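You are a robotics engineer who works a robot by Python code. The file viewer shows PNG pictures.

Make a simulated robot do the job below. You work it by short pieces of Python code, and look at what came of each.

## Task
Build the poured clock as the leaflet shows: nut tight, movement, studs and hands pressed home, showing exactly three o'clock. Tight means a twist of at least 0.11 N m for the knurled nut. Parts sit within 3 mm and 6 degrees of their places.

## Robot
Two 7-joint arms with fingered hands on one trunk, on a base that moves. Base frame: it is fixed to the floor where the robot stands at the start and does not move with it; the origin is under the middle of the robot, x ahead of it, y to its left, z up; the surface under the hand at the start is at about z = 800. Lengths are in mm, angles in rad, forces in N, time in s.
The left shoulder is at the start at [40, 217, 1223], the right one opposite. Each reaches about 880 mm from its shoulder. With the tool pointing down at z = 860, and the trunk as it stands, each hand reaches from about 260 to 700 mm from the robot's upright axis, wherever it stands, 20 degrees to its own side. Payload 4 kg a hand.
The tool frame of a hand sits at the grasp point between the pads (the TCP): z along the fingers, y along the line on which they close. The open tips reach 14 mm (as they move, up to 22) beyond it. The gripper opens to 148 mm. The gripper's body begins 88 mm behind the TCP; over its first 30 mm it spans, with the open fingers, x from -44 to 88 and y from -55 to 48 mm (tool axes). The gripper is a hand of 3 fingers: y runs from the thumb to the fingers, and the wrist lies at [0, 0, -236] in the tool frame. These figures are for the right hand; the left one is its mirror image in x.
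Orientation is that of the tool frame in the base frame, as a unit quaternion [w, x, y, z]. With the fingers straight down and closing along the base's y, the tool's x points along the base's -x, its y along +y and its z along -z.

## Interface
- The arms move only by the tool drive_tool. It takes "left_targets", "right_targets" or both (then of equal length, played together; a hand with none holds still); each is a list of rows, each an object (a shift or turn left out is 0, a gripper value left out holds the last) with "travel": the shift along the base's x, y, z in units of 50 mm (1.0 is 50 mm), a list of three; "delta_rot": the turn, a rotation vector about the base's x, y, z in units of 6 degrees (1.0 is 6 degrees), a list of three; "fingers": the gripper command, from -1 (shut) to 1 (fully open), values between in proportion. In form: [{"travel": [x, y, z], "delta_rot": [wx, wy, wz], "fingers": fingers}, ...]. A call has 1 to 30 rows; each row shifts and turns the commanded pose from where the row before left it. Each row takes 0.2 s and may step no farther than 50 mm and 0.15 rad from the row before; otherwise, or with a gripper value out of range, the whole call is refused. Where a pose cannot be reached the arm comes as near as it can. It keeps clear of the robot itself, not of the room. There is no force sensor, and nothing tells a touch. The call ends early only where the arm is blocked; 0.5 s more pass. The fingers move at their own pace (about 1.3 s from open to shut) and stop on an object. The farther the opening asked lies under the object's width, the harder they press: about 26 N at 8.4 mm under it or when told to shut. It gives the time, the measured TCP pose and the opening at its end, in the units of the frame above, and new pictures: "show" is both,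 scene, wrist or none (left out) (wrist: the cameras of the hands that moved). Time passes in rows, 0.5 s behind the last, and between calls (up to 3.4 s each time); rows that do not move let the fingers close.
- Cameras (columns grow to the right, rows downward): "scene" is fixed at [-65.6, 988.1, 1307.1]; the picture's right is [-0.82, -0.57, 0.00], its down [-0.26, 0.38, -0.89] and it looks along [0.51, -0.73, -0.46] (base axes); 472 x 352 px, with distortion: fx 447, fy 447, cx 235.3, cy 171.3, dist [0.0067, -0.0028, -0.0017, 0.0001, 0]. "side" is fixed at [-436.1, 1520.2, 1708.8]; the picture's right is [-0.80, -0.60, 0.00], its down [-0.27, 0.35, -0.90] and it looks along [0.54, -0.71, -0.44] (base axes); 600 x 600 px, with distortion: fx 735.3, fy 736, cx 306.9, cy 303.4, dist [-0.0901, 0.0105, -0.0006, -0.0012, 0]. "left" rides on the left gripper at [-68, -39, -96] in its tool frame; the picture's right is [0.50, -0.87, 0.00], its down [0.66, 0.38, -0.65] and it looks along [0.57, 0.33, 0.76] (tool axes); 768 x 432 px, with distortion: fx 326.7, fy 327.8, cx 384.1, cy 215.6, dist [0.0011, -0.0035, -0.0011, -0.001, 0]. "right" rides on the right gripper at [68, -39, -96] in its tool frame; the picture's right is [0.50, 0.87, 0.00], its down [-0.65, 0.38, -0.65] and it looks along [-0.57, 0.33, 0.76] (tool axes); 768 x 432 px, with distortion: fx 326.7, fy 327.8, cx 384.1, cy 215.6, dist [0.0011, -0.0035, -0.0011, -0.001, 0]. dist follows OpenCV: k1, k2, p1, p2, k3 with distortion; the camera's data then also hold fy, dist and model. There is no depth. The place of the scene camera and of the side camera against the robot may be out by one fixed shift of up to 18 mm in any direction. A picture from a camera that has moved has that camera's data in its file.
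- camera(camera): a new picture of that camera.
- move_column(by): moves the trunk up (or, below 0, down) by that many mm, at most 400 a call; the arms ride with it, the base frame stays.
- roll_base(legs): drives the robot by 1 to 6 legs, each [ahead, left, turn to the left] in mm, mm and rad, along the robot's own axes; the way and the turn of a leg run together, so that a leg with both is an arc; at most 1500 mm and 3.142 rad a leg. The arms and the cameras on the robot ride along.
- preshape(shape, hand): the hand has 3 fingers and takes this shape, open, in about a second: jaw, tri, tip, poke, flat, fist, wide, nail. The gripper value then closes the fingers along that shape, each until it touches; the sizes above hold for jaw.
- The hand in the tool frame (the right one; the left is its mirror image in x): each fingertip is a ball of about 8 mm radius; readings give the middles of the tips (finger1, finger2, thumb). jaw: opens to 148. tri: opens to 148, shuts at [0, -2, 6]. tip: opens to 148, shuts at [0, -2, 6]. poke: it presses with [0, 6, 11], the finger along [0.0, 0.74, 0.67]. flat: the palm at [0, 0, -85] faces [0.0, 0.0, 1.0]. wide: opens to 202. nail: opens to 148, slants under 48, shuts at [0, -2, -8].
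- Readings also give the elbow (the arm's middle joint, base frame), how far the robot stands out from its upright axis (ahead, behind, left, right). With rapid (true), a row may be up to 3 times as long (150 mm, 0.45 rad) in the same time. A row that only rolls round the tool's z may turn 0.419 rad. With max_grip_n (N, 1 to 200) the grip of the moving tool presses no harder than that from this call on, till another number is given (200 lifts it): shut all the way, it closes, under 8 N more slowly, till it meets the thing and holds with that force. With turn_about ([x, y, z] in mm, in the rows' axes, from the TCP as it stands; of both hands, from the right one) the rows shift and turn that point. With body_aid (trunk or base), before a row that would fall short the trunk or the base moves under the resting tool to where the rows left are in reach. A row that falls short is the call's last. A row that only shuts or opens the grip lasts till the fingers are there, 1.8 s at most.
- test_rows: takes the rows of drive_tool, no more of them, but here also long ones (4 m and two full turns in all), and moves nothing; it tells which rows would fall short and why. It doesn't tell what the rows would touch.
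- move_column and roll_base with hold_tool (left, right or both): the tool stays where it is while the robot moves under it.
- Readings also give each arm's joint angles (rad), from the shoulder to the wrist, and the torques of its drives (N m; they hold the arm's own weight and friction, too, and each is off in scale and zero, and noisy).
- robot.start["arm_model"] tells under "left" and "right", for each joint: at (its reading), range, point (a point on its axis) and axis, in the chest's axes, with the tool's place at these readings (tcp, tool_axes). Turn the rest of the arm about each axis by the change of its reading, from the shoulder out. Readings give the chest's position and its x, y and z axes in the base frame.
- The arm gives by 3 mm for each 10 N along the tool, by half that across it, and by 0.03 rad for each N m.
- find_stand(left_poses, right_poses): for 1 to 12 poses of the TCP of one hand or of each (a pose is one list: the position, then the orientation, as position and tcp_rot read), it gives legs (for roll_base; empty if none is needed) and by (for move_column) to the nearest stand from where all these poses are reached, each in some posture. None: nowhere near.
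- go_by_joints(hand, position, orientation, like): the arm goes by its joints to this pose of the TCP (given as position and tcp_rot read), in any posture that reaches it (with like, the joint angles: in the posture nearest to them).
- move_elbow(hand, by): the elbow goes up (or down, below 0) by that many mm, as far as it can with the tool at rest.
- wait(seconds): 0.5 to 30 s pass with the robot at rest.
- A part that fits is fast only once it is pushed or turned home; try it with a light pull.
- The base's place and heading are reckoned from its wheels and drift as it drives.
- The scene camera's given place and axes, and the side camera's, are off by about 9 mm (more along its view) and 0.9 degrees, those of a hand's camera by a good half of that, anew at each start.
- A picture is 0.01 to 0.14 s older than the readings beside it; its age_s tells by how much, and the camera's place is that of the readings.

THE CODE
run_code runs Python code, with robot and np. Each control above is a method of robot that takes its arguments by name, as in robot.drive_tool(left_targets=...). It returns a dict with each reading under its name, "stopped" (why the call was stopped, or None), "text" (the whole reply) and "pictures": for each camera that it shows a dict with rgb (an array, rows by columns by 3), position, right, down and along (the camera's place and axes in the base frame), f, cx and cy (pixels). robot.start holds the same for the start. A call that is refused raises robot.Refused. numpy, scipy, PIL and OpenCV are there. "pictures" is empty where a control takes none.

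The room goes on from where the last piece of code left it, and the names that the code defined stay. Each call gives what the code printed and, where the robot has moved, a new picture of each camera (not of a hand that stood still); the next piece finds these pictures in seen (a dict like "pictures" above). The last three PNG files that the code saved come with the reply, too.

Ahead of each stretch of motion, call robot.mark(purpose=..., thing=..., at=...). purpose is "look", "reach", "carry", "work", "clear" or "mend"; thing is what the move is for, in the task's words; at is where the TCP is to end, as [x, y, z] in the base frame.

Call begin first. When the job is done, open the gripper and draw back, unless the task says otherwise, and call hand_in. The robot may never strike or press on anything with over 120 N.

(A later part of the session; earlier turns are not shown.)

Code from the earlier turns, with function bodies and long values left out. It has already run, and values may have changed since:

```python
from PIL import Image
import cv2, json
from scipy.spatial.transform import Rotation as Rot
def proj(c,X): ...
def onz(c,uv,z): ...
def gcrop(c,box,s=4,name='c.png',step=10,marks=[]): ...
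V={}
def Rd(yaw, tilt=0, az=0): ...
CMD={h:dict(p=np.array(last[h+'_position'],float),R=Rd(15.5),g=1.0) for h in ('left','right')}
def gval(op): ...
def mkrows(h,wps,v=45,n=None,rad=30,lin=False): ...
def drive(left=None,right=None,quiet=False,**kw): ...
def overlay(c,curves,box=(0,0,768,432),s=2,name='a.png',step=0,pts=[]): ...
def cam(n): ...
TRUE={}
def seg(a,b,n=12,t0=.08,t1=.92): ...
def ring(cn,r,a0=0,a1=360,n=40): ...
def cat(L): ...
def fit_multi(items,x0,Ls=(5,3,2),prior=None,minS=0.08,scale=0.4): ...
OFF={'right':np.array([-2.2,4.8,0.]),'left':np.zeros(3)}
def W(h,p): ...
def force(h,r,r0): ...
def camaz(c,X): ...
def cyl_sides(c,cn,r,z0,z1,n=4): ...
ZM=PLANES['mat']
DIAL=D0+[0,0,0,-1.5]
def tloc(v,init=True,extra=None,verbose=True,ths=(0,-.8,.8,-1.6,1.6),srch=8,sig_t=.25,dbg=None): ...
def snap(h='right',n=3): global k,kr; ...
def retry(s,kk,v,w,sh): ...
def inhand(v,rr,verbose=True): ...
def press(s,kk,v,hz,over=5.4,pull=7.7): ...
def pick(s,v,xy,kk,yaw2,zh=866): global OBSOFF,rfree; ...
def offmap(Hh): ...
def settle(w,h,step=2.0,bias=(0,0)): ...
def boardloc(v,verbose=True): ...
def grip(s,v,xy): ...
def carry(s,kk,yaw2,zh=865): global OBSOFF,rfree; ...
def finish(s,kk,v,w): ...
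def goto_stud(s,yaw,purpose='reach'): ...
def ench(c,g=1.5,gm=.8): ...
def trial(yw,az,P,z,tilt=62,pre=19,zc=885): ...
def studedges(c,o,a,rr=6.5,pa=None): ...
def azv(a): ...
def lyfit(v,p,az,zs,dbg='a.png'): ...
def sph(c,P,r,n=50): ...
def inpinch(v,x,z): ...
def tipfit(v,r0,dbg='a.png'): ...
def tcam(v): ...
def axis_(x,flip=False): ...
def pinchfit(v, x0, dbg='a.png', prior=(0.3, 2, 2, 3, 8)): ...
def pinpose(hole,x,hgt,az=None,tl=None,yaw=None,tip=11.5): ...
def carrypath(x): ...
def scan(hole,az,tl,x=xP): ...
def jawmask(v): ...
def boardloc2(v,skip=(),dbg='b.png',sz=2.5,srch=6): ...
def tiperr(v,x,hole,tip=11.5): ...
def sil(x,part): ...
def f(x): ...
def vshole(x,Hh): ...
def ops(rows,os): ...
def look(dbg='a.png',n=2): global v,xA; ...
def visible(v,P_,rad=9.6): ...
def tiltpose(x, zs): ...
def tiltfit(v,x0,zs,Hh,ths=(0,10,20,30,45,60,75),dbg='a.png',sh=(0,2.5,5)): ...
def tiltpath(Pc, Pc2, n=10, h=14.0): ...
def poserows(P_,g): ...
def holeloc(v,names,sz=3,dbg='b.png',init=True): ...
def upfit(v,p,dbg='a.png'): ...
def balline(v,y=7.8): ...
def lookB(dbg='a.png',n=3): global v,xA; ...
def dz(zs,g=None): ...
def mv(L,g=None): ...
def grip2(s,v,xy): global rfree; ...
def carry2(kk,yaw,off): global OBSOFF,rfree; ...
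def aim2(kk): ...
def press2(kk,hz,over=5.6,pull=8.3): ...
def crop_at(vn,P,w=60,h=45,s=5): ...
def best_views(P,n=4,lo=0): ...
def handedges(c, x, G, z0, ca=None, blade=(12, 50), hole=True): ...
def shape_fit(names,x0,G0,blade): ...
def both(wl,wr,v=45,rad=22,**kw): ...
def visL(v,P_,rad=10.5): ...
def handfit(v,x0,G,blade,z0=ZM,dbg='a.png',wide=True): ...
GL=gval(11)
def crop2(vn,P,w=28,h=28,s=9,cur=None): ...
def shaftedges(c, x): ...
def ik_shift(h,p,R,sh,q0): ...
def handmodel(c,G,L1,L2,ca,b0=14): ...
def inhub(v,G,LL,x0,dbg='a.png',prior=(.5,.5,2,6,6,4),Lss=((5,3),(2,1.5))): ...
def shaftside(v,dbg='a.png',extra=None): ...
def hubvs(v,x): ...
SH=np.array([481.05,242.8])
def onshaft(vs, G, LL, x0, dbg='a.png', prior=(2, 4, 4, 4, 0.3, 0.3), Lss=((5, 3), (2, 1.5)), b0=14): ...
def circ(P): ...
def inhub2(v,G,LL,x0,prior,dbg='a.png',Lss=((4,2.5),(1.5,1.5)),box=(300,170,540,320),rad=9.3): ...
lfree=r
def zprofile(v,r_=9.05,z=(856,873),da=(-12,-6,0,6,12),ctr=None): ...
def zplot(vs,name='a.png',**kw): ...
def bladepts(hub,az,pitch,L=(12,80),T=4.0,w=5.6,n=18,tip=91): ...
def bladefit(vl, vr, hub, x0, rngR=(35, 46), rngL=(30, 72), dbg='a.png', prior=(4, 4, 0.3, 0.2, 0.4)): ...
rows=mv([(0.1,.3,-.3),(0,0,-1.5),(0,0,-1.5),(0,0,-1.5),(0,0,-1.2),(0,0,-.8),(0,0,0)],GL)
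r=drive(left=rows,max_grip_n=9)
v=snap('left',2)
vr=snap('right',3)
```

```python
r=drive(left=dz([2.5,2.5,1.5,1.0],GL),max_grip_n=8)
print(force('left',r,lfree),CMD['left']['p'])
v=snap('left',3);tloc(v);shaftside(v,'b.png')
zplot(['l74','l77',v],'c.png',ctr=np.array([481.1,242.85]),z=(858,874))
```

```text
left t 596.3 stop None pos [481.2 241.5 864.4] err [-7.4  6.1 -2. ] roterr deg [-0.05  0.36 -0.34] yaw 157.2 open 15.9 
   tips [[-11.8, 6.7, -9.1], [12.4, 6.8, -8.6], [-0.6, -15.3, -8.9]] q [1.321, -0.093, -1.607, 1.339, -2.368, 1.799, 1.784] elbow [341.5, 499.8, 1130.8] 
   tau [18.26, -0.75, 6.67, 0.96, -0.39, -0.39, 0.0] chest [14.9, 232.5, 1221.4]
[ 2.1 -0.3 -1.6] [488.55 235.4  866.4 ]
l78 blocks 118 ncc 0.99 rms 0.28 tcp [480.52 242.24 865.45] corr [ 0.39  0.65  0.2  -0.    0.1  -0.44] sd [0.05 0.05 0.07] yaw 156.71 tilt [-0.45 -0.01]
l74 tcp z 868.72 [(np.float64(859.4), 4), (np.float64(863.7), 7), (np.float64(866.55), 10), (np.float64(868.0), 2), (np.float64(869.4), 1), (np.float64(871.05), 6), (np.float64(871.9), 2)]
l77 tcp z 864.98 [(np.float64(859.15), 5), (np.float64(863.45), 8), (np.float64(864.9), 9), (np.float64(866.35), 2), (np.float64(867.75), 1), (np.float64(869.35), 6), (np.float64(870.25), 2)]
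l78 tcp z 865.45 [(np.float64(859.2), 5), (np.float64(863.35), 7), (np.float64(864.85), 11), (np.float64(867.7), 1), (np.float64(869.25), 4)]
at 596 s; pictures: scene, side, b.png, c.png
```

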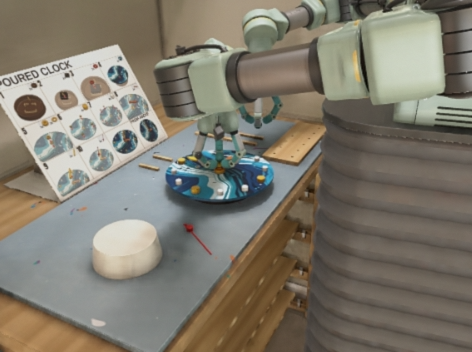

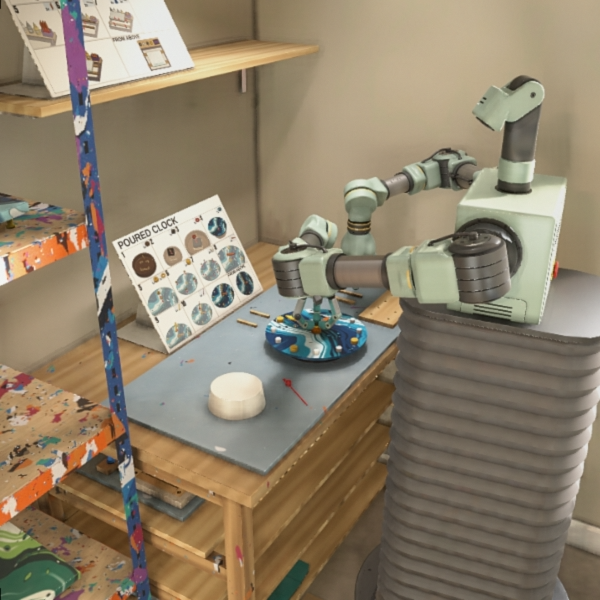

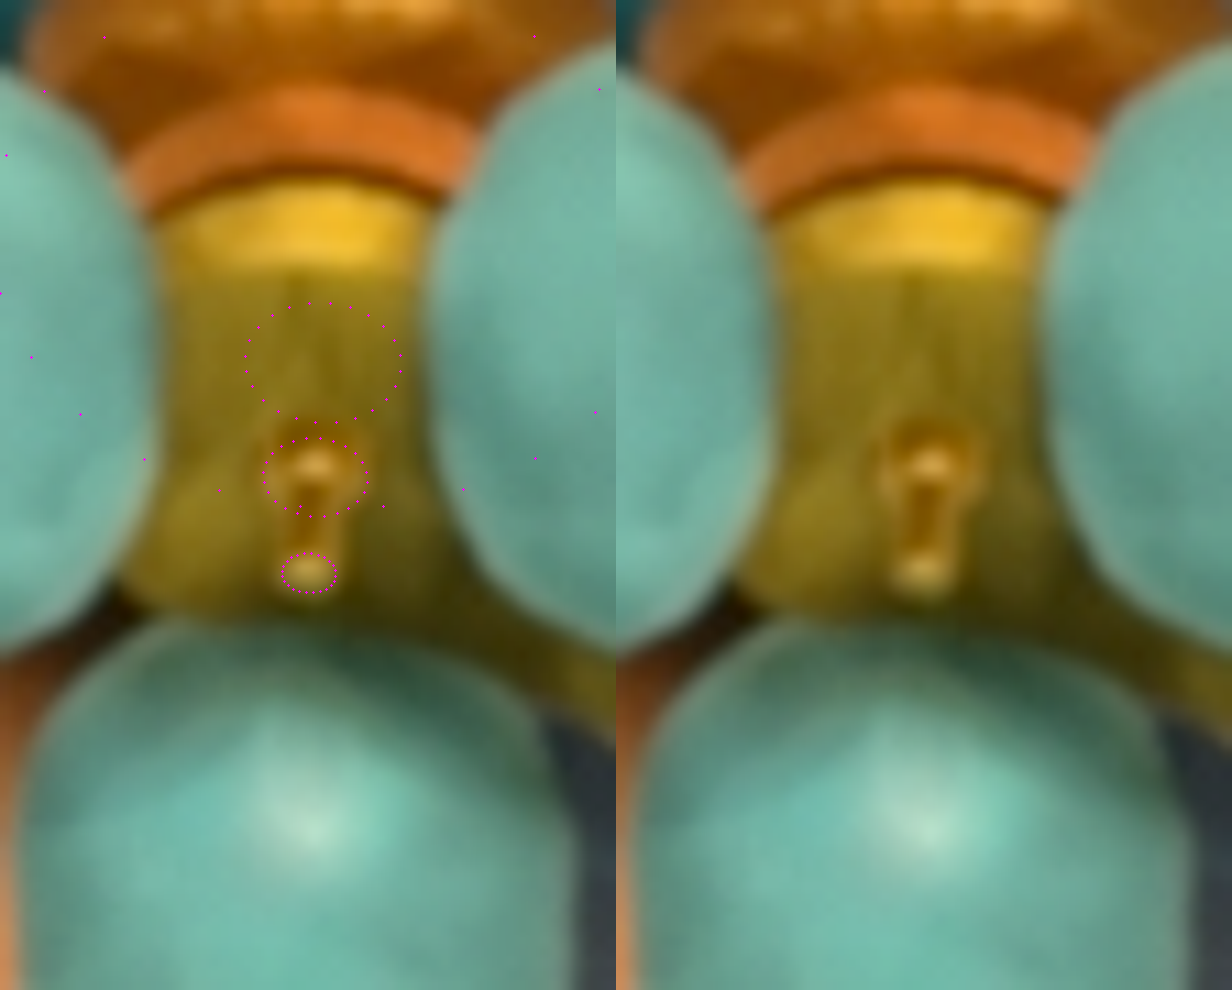

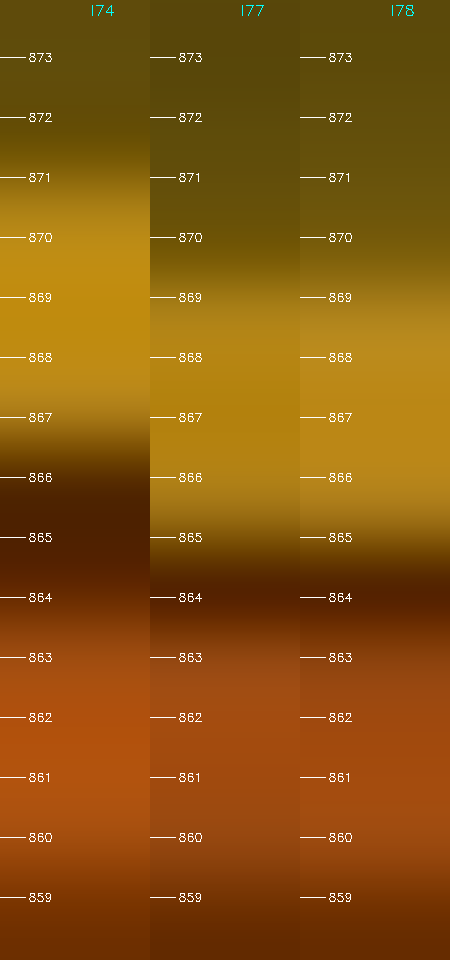

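```python
r1=r
r=drive(left=dz([.6,.6],GL),max_grip_n=8)
print(force('left',r,lfree),force('left',r,r1),CMD['left']['p'])
v=snap('left',3);tloc(v);shaftside(v,'b.png')
zplot(['l74','l78',v],'c.png',ctr=np.array([481.1,242.85]),z=(858,874))
```

```text
left t 596.8 stop None pos [479.9 241.2 865.5] err [-8.7  5.8 -2.1] roterr deg [-0.05  0.36 -0.34] yaw 157.2 open 15.4 
   tips [[-11.8, 6.7, -9.1], [11.3, 8.3, -8.8], [-0.6, -15.3, -8.9]] q [1.321, -0.091, -1.607, 1.342, -2.368, 1.799, 1.785] elbow [341.5, 499.8, 1130.8] 
   tau [20.02, -0.29, 7.48, 0.94, -0.45, -0.24, -0.02] chest [15.3, 232.2, 1221.4]
[2.  0.9 2.3] [-0.1  1.2  3.9] [488.55 235.4  867.6 ]
l79 blocks 118 ncc 0.99 rms 0.28 tcp [480.56 242.36 865.71] corr [ 1.08  0.86 -0.24  0.01  0.1  -0.44] sd [0.05 0.05 0.07] yaw 156.71 tilt [-0.45  0.01]
l74 tcp z 868.72 [(np.float64(859.4), 4), (np.float64(863.7), 7), (np.float64(866.55), 10), (np.float64(868.0), 2), (np.float64(869.4), 1), (np.float64(871.05), 6), (np.float64(871.9), 2)]
l78 tcp z 865.45 [(np.float64(859.2), 5), (np.float64(863.35), 7), (np.float64(864.85), 11), (np.float64(867.7), 1), (np.float64(869.25), 4)]
l79 tcp z 865.71 [(np.float64(859.25), 7), (np.float64(863.45), 7), (np.float64(864.95), 12), (np.float64(866.05), 1), (np.float64(867.9), 1), (np.float64(869.35), 4)]
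at 597 s; pictures: scene, side, b.png, c.png
```

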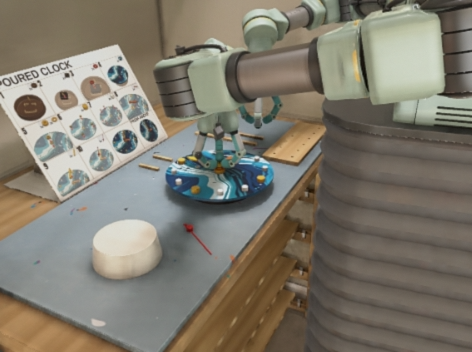

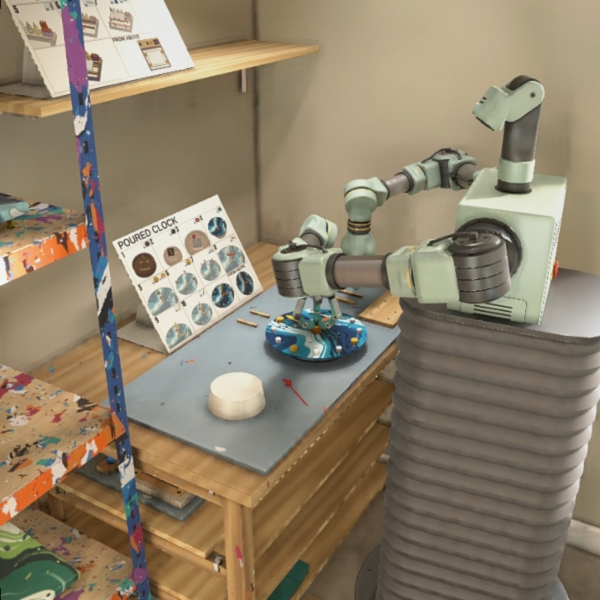

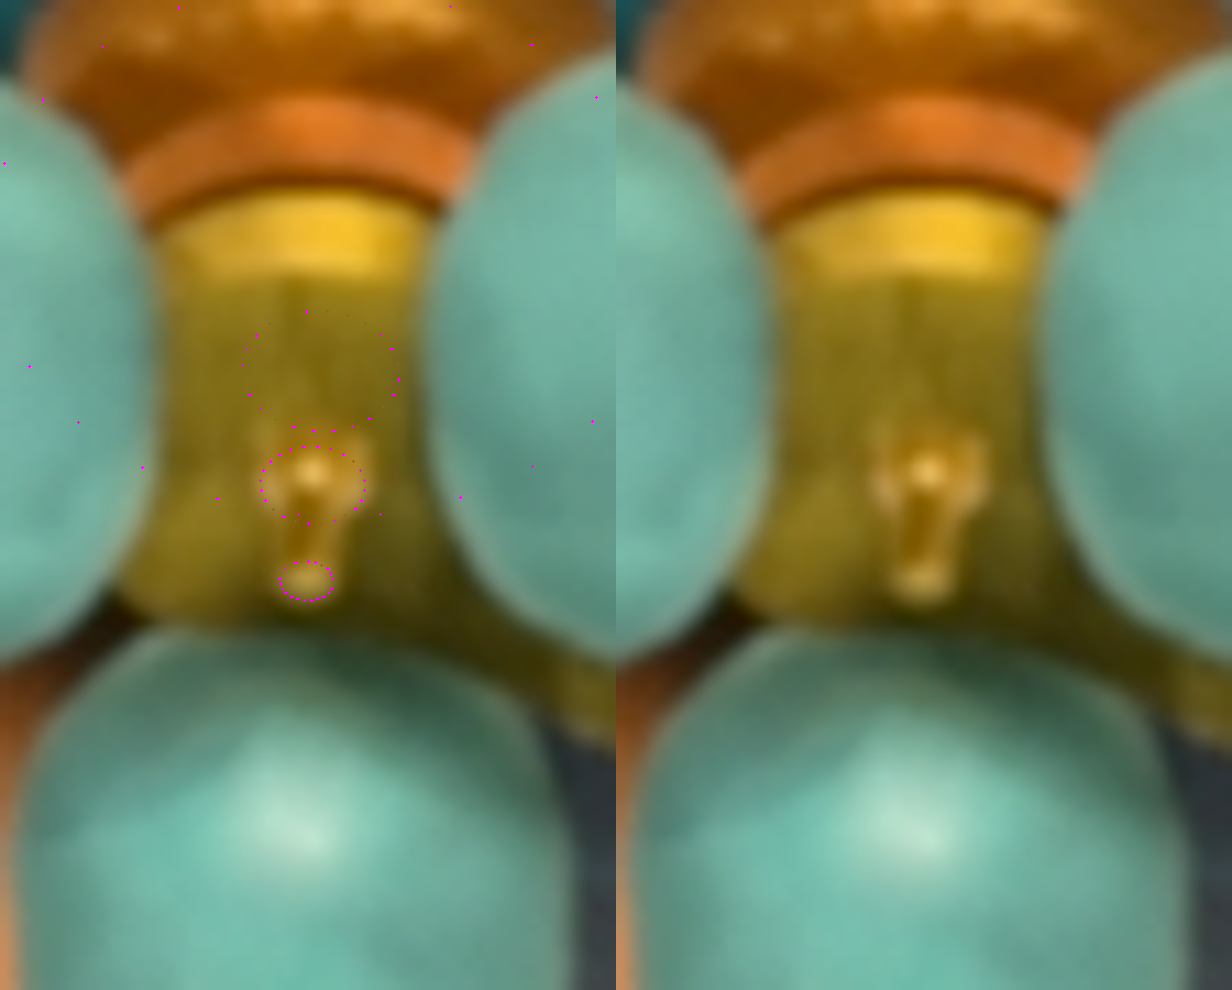

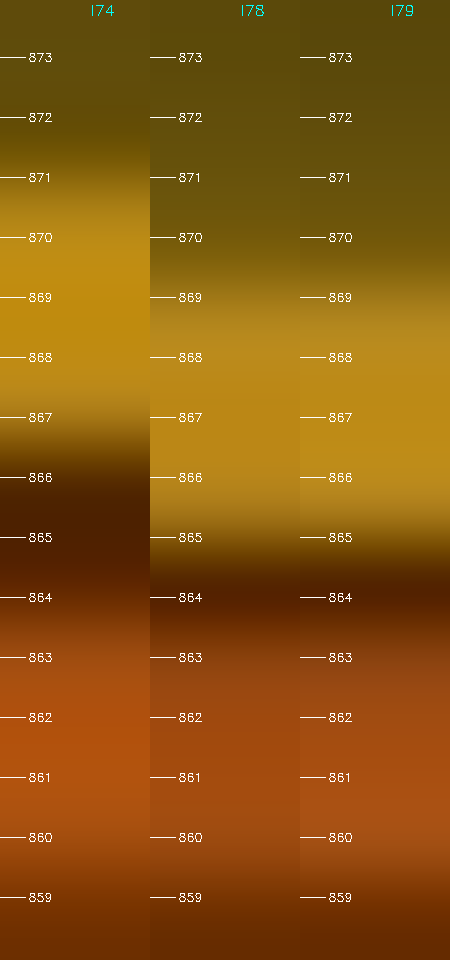

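```python
CP=np.array([420.,425.]);G28=gval(28)
OFF['left']=np.array([-7.5,6.5,0.])
rows0=ops(mv([(0,0,-1.2),(0,0,0),(0,0,1.2)],GL),[11,20,28])
pc=CMD['left']['p'].copy();gc=CMD['left']['g'];CMD['left']['g']=G28
wps=[(pc+[0,0,40],Rd(157.5),G28),(W('left',[*CP,900]),Rd(210),G28),(W('left',[*CP,ZM+45]),Rd(212),G28)]
rows,poses=mkrows('left',wps,42,None,28);CMD['left']['g']=gc
print(len(rows),np.array([q[0] for q in poses]).round(0).tolist())
t_=robot.test_rows(left_targets=rows0+rows)['text'];print(t_);assert t_.startswith('every')
robot.mark(purpose='reach',thing='second hand',at=[*CP,ZM+1])
r=drive(left=rows0+rows,max_grip_n=6);lfree2=r
v=snap('left',5);vr=snap('right',4);tloc(vr)
Image.fromarray(V[v]['rgb']).resize((1536,864),Image.BICUBIC).save('b.png')
gcrop(ench(cam(v),1.5),(310,110,430,210),10,'c.png',10)
xb=bladefit(None,vr,np.array([481.1,242.85,865.4]),[-1.1,0,3.4,6.4,0],rngR=(13,44),prior=(.05,4,.2,.2,.4))
```

```text
11 [[489.0, 235.0, 884.0], [486.0, 242.0, 906.0], [478.0, 266.0, 906.0], [470.0, 291.0, 905.0], [462.0, 315.0, 904.0], [454.0, 340.0, 903.0], [445.0, 365.0, 902.0], [437.0, 390.0, 901.0], [429.0, 413.0, 897.0], [428.0, 418.0, 873.0], [428.0, 418.0, 857.0]]
every row is in reach
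left fingertips at the last pose, as now bent (base frame): [[414.0, 412.0, 866.0], [434.0, 424.0, 866.0], [412.0, 437.0, 866.0]]
left t 601.2 stop None pos [418.5 424.2 856.3] err [-9.   5.7 -0.5] roterr deg [-0.14  0.08 -0.2 ] yaw -148.2 open 26.9 
   tips [[-18.5, 10.9, -8.2], [18.3, 11.8, -7.4], [-0.1, -22.3, -7.4]] q [1.161, 0.431, -1.433, 1.833, -2.585, 1.967, 2.576] elbow [256.3, 670.2, 1089.2] 
   tau [17.18, 0.19, 6.57, 1.61, 0.04, 0.05, -0.02] chest [15.1, 232.4, 1221.1]
r210 blocks 125 ncc 0.95 rms 0.24 tcp [499.    41.3  898.85] corr [-2.7  -0.37  1.17  0.04 -0.   -0.42] sd [0.27 0.57 0.67] yaw 89.38 tilt [-0.1   0.04]
None r210 vs12 -1.10 pitch 6.61 T 0.03 w 6.67 dz 5.29 sd [0.05 0.49 0.18 0.29 0.29] inl 0.95 n 21
at 601 s; pictures: scene, left, side, b.png, c.png, a.png
```

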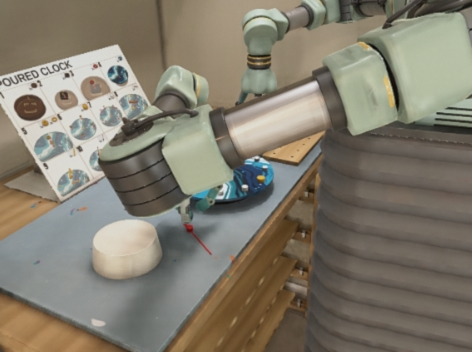

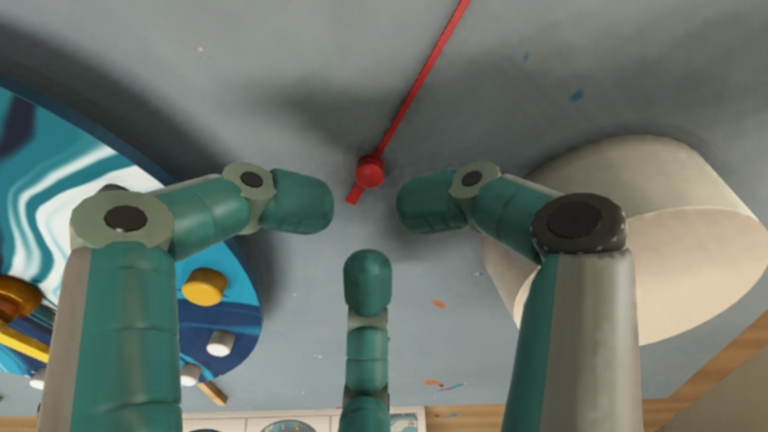

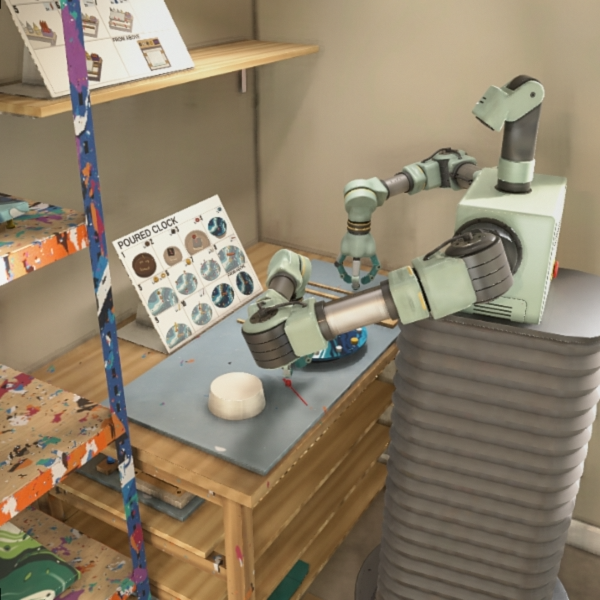

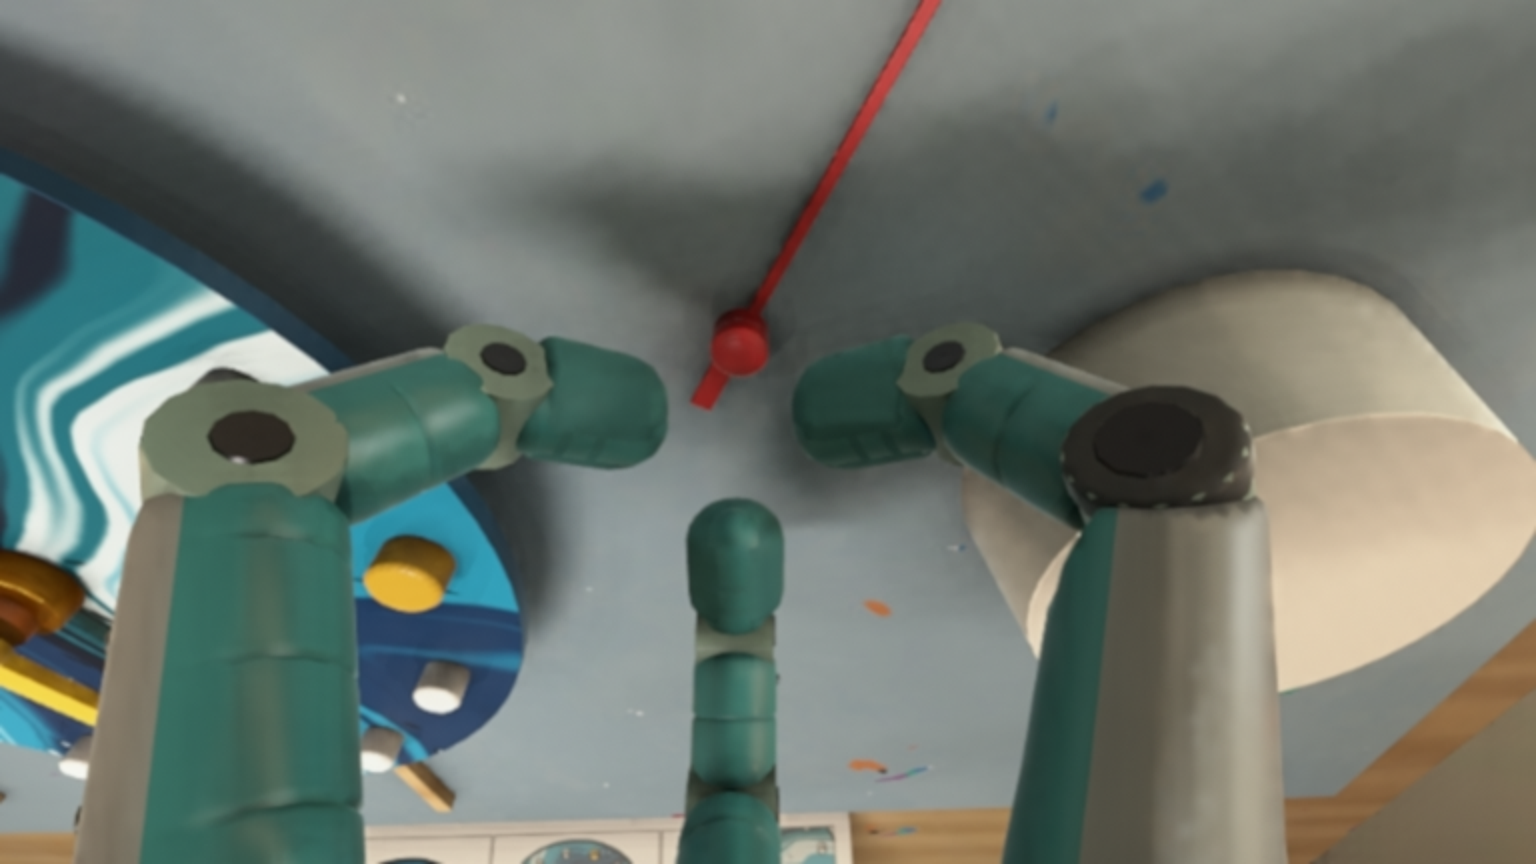

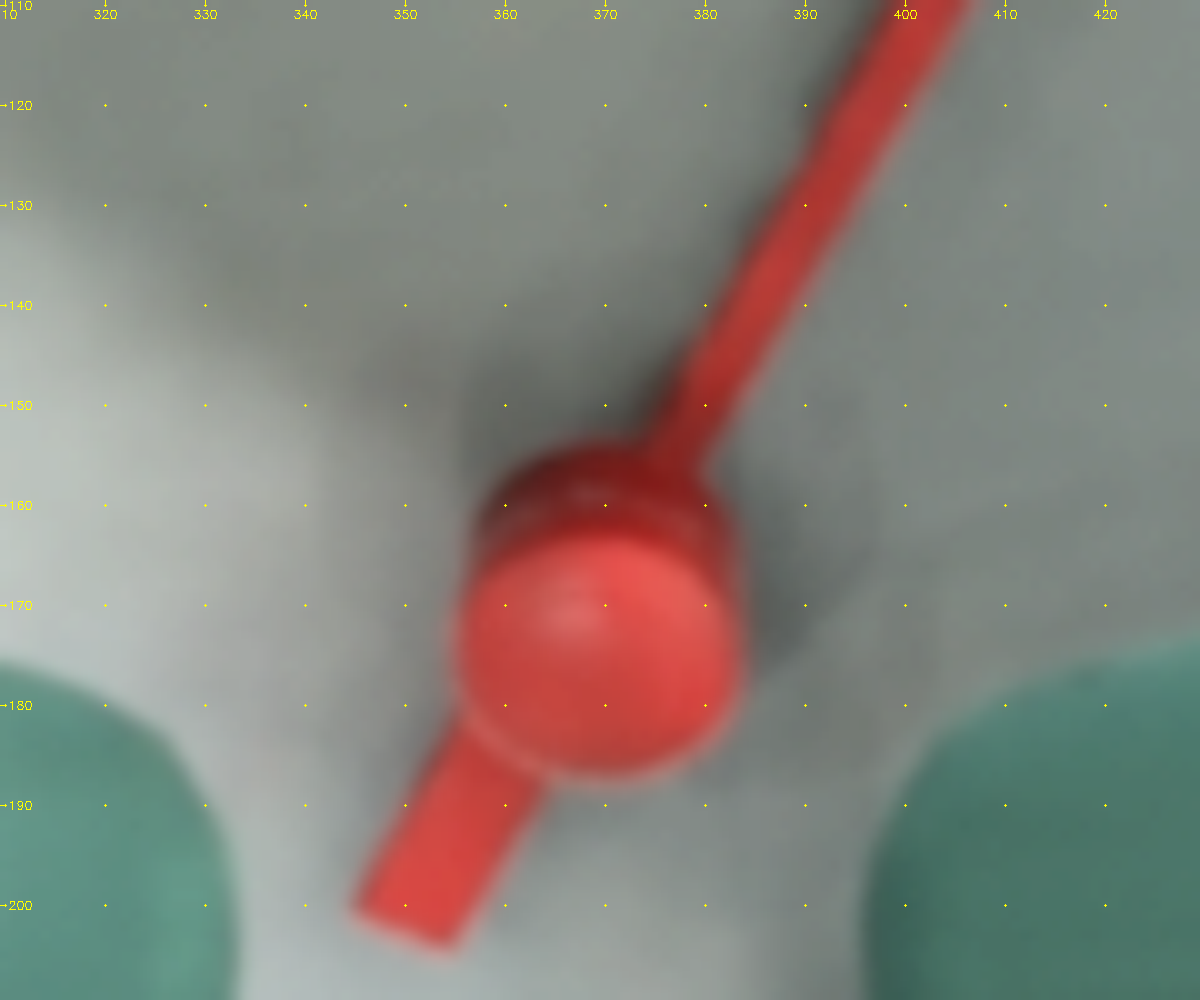

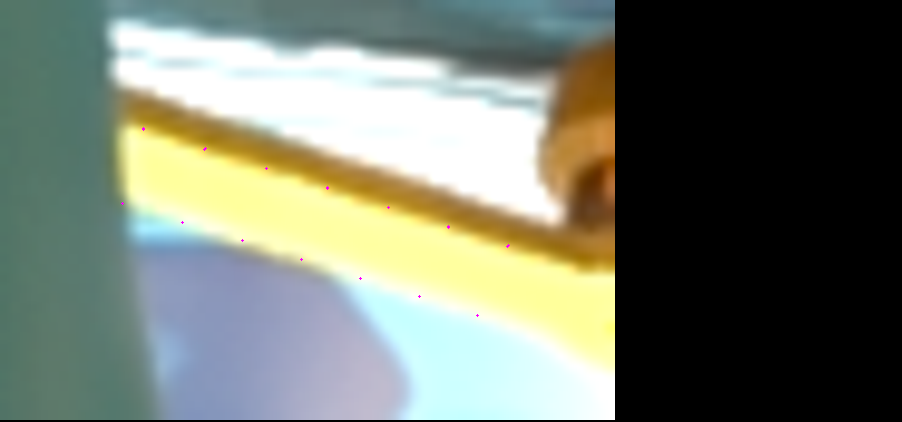

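```python
tloc(v)
ims=[]
hub=np.array([481.1,242.85,865.2])
for q in ('r209',vr):
    c=cam(q);u=proj(c,hub+[15,0,0])[0].astype(int);box=(u[0]-45,u[1]-35,u[0]+40,u[1]+30)
    ims.append(overlay(c,[proj(c,np.vstack(bladepts(hub,DIAL[3]-1.1,0,T=3.6,w=6.2)[:3])),proj(c,np.vstack([ring((*SH,863.4),9.05,n=30)[0],ring((*SH,869),9.05,n=30)[0],np.r_[SH,874.5]]))],box,9,None))
Image.fromarray(np.hstack(ims)).save('a.png')
c=cam(v);box=(0,255,110,400)
Image.fromarray(np.hstack([overlay(ench(c,1.3),[proj(c,np.vstack(bladepts(hub,DIAL[3]-1.1,0,T=3.6,w=6.2))),proj(c,np.vstack([ring((*SH,863.4),9.05,n=30)[0],ring((*SH,869),9.05,n=30)[0],np.r_[SH,874.5]]))],box,7,None),overlay(ench(c,1.3),[],box,7,None)])).save('b.png')
Image.fromarray(V[vr]['rgb']).resize((1536,864),Image.BICUBIC).save('c.png')
```

```text
l80 blocks 22 ncc 0.99 rms 0.20 tcp [419.99 426.61 856.89] corr [ 1.7   2.37  0.45 -0.14  0.01 -0.34] sd [0.69 1.14 0.69] yaw -148.53 tilt [ 0.01 -0.32]
at 601 s; pictures: a.png, b.png, c.png
```

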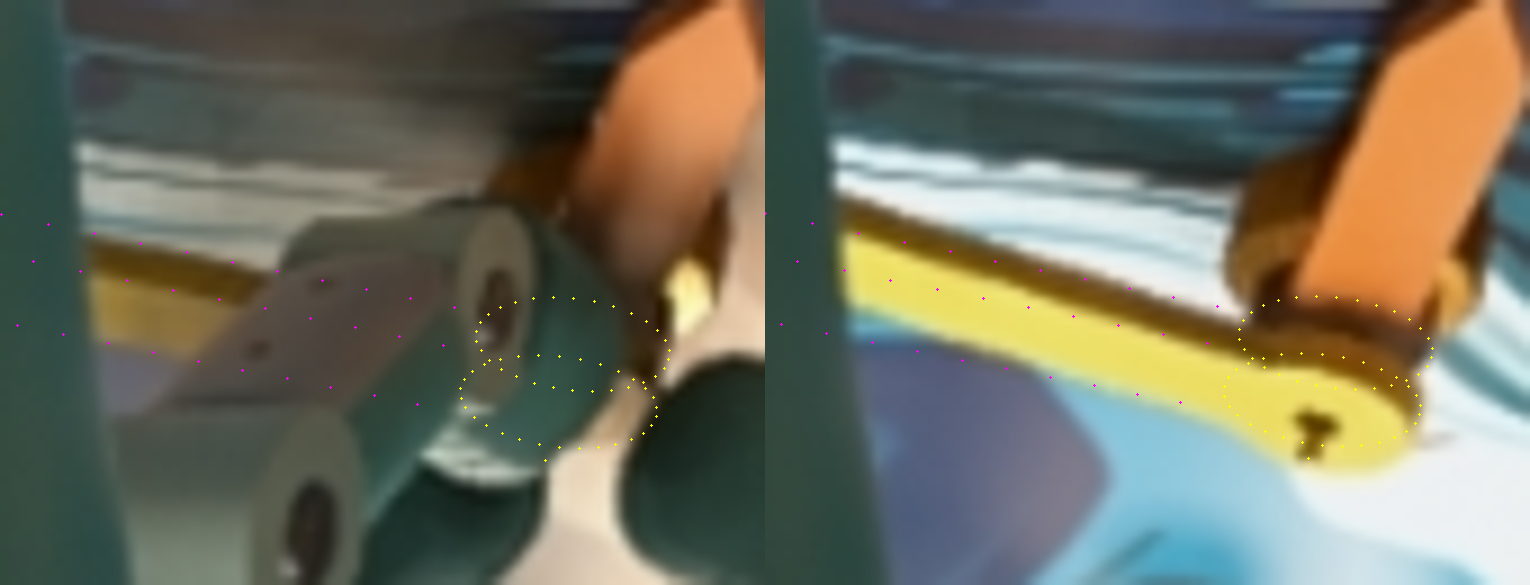

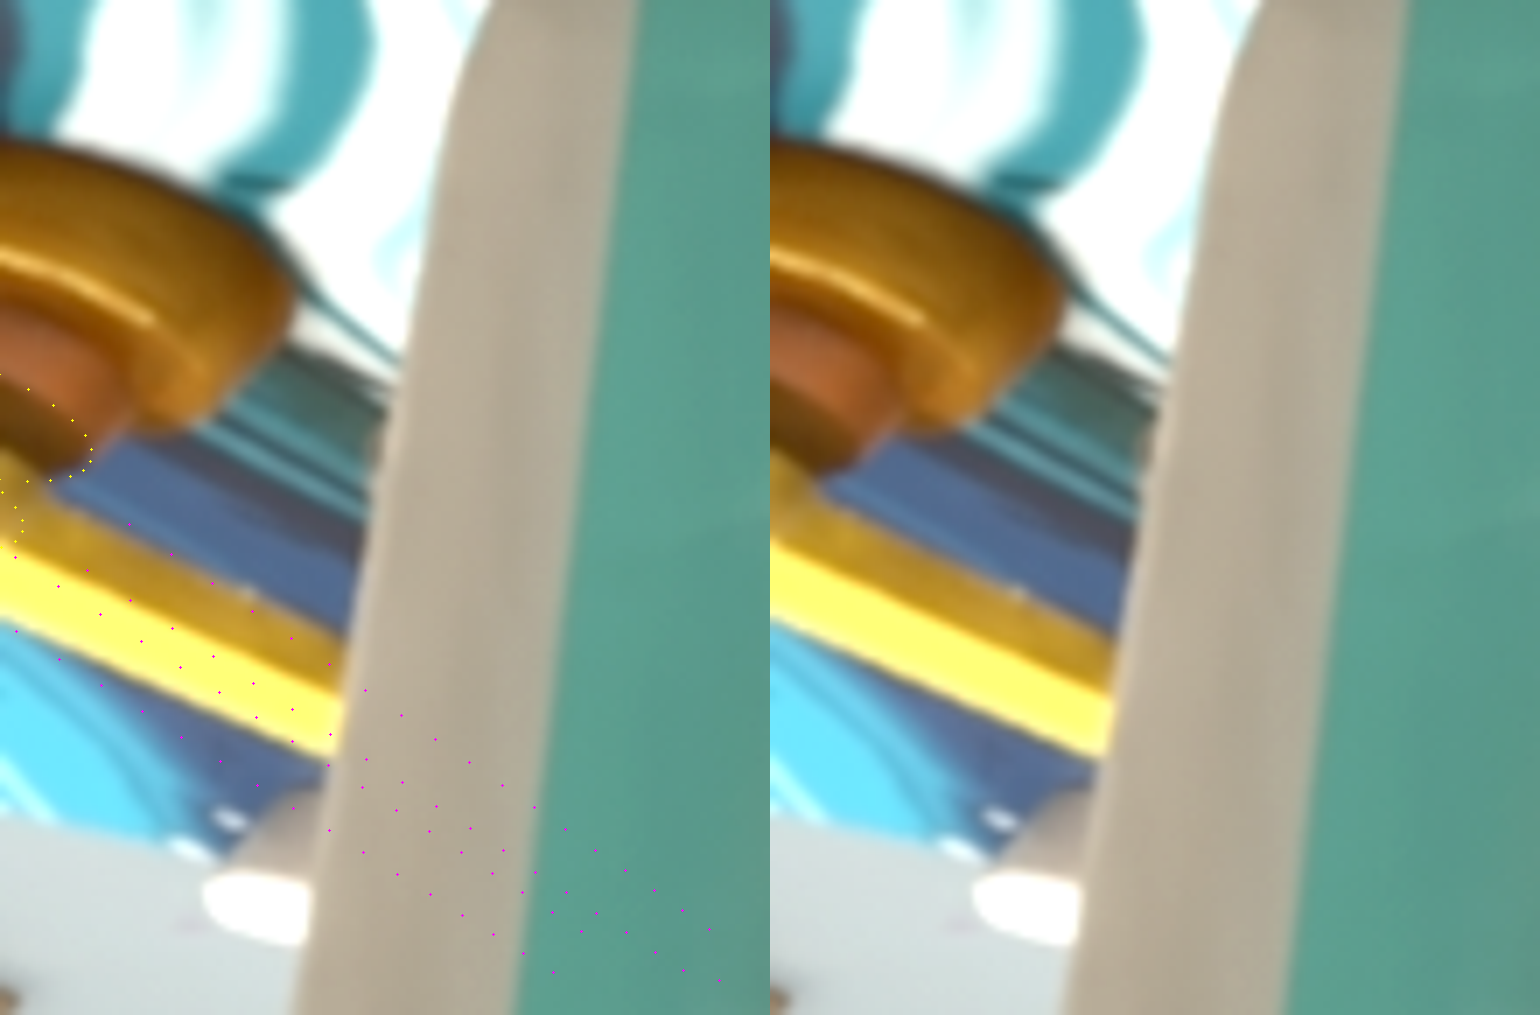

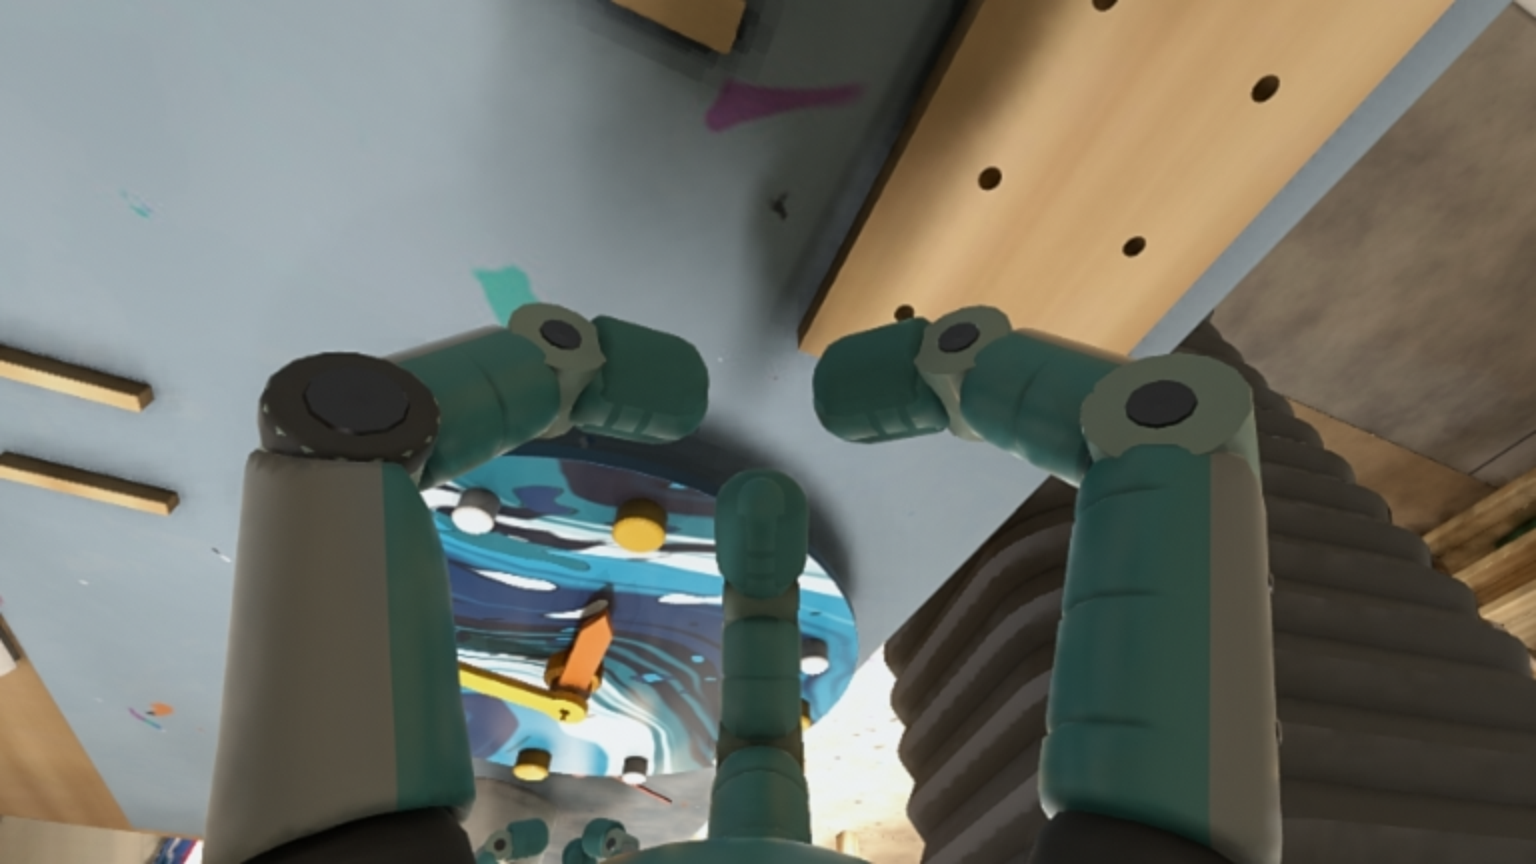

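```python
def bladefit2(items,x0,prior,dbg='a.png',T=3.7,w=6.2,Ls=(3,2,1.5)):
    # x: az vs 12, pitch, underside z, roll ; items: (view, sides, range, ring?)
    def mk(v,sides,L,rg):
        c=cam(v);ca=camaz(c,np.r_[SH,868])
        def m(x):
            az=DIAL[3]+x[0];M_=Rot.from_rotvec(np.radians(x[1])*azv(az+90)+np.radians(x[3])*azv(az)).as_matrix();a=azv(az);nn=azv(az+90);s=np.linspace(*L,12)[:,None]
            P_=[a*s+sg*w*nn+[0,0,t*T] for sg,t in sides];T_=[np.tile(a,(12,1)) for _ in sides]
            for (t,a0,a1) in rg:
                p_,t_=ring((0,0,t*T),9.15,a0,a1,9);P_.append(p_);T_.append(t_)
            return (np.vstack(P_)-[0,0,T/2])@M_.T+[481.1,242.85,x[2]+T/2],np.vstack(T_)@M_.T
        return (c,m)
    it=[mk(*q) for q in items]
    x,i=fit_multi(it,x0,Ls=Ls,prior=list(prior),minS=.04)
    print([q[0] for q in items],'vs12 %.2f pitch %.2f z %.2f roll %.1f'%tuple(x),'sd',i['sd'].round(2),'inl %.2f n %d'%(i['inl'],i['n']))
    if dbg:
        ims=[]
        for (c,m),cu in zip(it,i['cur']):
            q=cu[0];lo=np.maximum(q.min(0)-12,0).astype(int);hi=np.minimum(q.max(0)+12,[767,431]).astype(int);s_=min(900/(hi[0]-lo[0]),420/(hi[1]-lo[1]))
            im=overlay(c,[q],(*lo,*hi),s_,None);ims.append(cv2.copyMakeBorder(im,0,2,0,902-im.shape[1],0))
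        Image.fromarray(np.vstack(ims)).save(dbg)
    return x
RI=lambda q:(q,((-1,0),(-1,1),(1,1)),(12,44),((1,220,320),))
xb=bladefit2([RI(vr)],[-1,6.6,867.3,0],(.05,4,2,.5))
xb=bladefit2([RI(vr),(v,((1,0),(1,1),(-1,1)),(12,40),())],[-1,6.6,867.3,0],(4,4,2,.5))
def capedges(c,x,ca,z0,full=True):
    # x: cx,cy,az,R,H
    o=np.array([x[0],x[1],z0]);L=[ring((0,0,x[4]),x[3],0,360,24),ring((0,0,0),x[3],ca-8,ca+60,6)]
    P_,T_=cat(L);P2,T2=cyl_sides(c,x[:2],x[3],z0+1.5,z0+x[4]-1.5,3)
    a=azv(x[2]);n=azv(x[2]+90);B=[seg(a*10+sg*x[5]*n+[0,0,x[7]],a*62+sg*x[5]*n+[0,0,x[7]],12) for sg in (1,-1)]+[seg(-a*15+sg*x[6]*n+[0,0,x[7]],-a*(x[8]-1)+sg*x[6]*n+[0,0,x[7]],4) for sg in (1,-1)]+[seg(-a*x[8]+2*n+[0,0,x[7]],-a*x[8]-2*n+[0,0,x[7]],3)]
    P3,T3=cat(B);return np.vstack([P_+o,P2,P3+o]),np.vstack([T_,T2,T3])
c=cam(v);ca=camaz(c,np.r_[CP,ZM]);p_=onz(c,np.array([369.5,175.]),ZM+9);print(p_)
xC,i=fit_multi([(c,lambda x:capedges(c,x,ca,ZM))],[*p_[:2],152,7,9,1.5,2.7,1.5,21],Ls=(6,3,1.5),prior=[3,3,5,1,3,1,1,.3,3],minS=.04);print(xC.round(2),i['sd'].round(2),i['inl'],'tcp',TRUE[v][0].round(2))
overlay(c,[i['cur'][0][0]],(320,40,450,215),6,'b.png');vC0=v
```

```text
['r210'] vs12 -1.00 pitch 6.70 z 867.18 roll 1.6 sd [0.05 0.38 0.15 0.78] inl 0.89 n 45
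['r210', 'l80'] vs12 -0.25 pitch 6.50 z 867.10 roll 0.1 sd [0.3  0.23 0.1  0.31] inl 0.88 n 73
[422.73628582 426.25076679 820.8       ]
[4.2327e+02 4.2620e+02 1.5284e+02 6.7200e+00 8.5200e+00 1.0000e-02
 2.8800e+00 2.3900e+00 2.4170e+01] [0.14 0.08 0.12 0.06 0.26 0.07 0.11 0.47 0.37] 0.8591549295774648 tcp [419.99 426.61 856.89]
at 601 s; pictures: a.png, b.png
```

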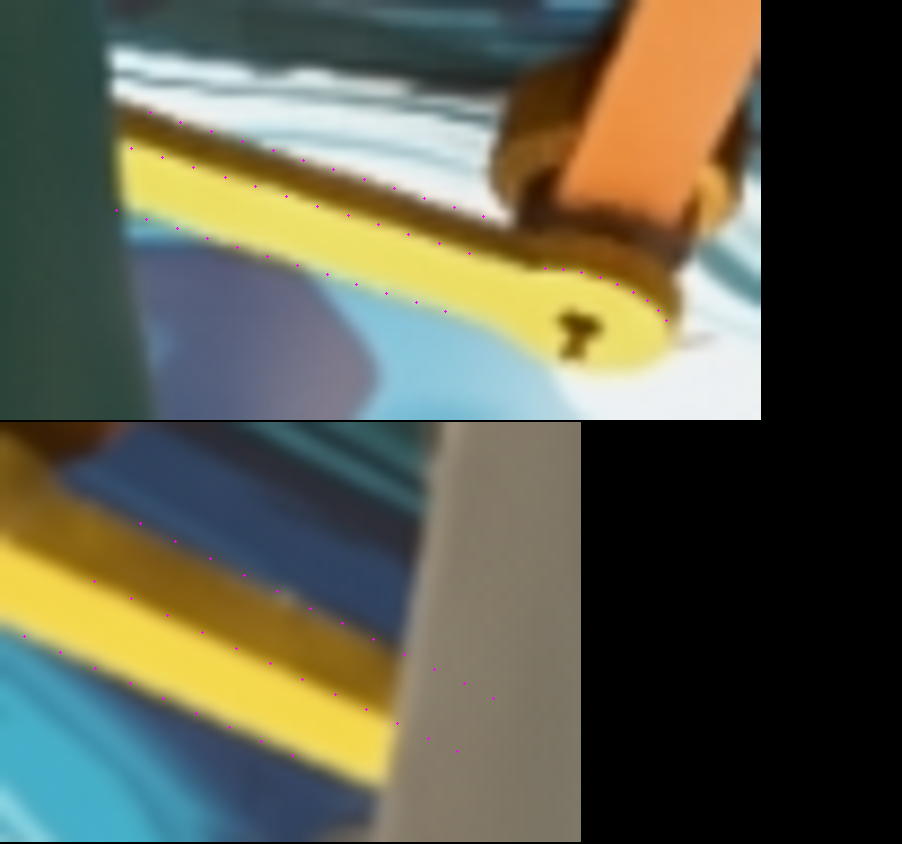

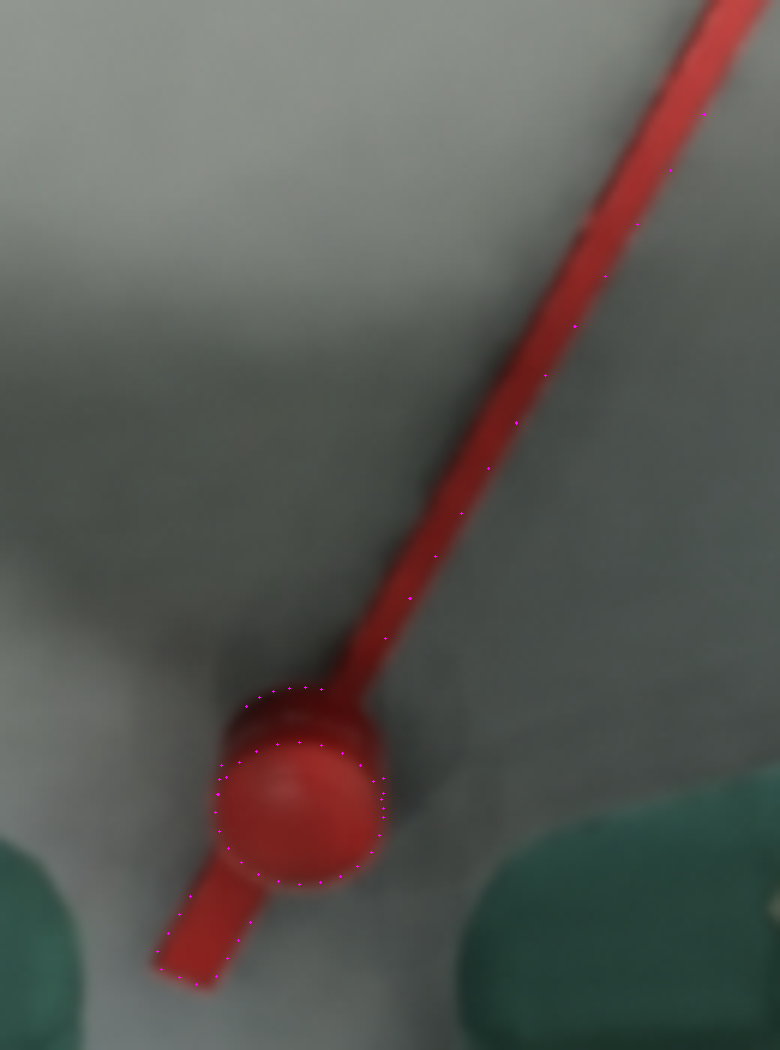

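```python
robot.mark(purpose='mend',thing='minute hand',at=[481.0,242.8,866.5])
OFF['left']=np.array([-7.8,7.6,0.]);G26=gval(26)
RT=Rd(156.5,6,186.5);print(RT[:,2].round(3))
pc=CMD['left']['p'].copy()
wps=[(np.r_[pc[:2],900],Rd(206),G26),(W('left',[*(SH+[1,0]),903]),Rd(158,5,186.5),G26),(W('left',[*SH,878]),RT,G26)]
rows,poses=mkrows('left',wps,44,None,28)
t_=robot.test_rows(left_targets=rows)['text'];assert t_.startswith('every'),t_
r=drive(left=rows,max_grip_n=6);lfree=r
v=snap('left',3);tloc(v);vr=snap('right',3);tloc(vr)
LI=lambda q,rg=((1,70,170),(0,95,150)):(q,((1,0),(-1,1)),(32,72),rg)
RI2=lambda q:(q,((-1,0),(-1,1),(1,1)),(31,44),())
xb=bladefit2([LI(v),RI2(vr)],[-.3,6.5,867.1,0],(4,4,2,.5));shaftside(v,'b.png')
```

```text
[-0.104 -0.012 -0.995]
left t 603.7 stop None pos [481.8 242.5 877. ] err [-7.1  7.3 -1. ] roterr deg [-0.25  0.32 -0.19] yaw 156.3 open 26.3 
   tips [[-18.5, 10.9, -8.2], [18.3, 11.8, -7.4], [-0.2, -22.2, -7.8]] q [1.342, -0.117, -1.588, 1.227, -2.274, 1.854, 1.648] elbow [342.5, 487.8, 1140.7] 
   tau [17.8, -1.39, 6.41, 1.39, 0.06, -0.08, -0.02] chest [14.5, 232.6, 1221.9]
l81 blocks 128 ncc 0.99 rms 0.26 tcp [481.38 242.75 877.93] corr [ 0.69  0.41  0.53  0.02  0.04 -0.45] sd [0.06 0.05 0.09] yaw 155.78 tilt [-6.36 -0.81]
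r211 blocks 98 ncc 0.95 rms 0.22 tcp [498.88  41.54 899.  ] corr [-2.73 -0.42  1.22  0.04 -0.02 -0.42] sd [0.32 0.7  0.85] yaw 89.39 tilt [-0.06  0.04]
['l81', 'r211'] vs12 -0.34 pitch 6.96 z 867.27 roll -0.2 sd [0.1  0.25 0.15 0.58] inl 0.83 n 78
at 604 s; pictures: scene, left, side, a.png, b.png
```

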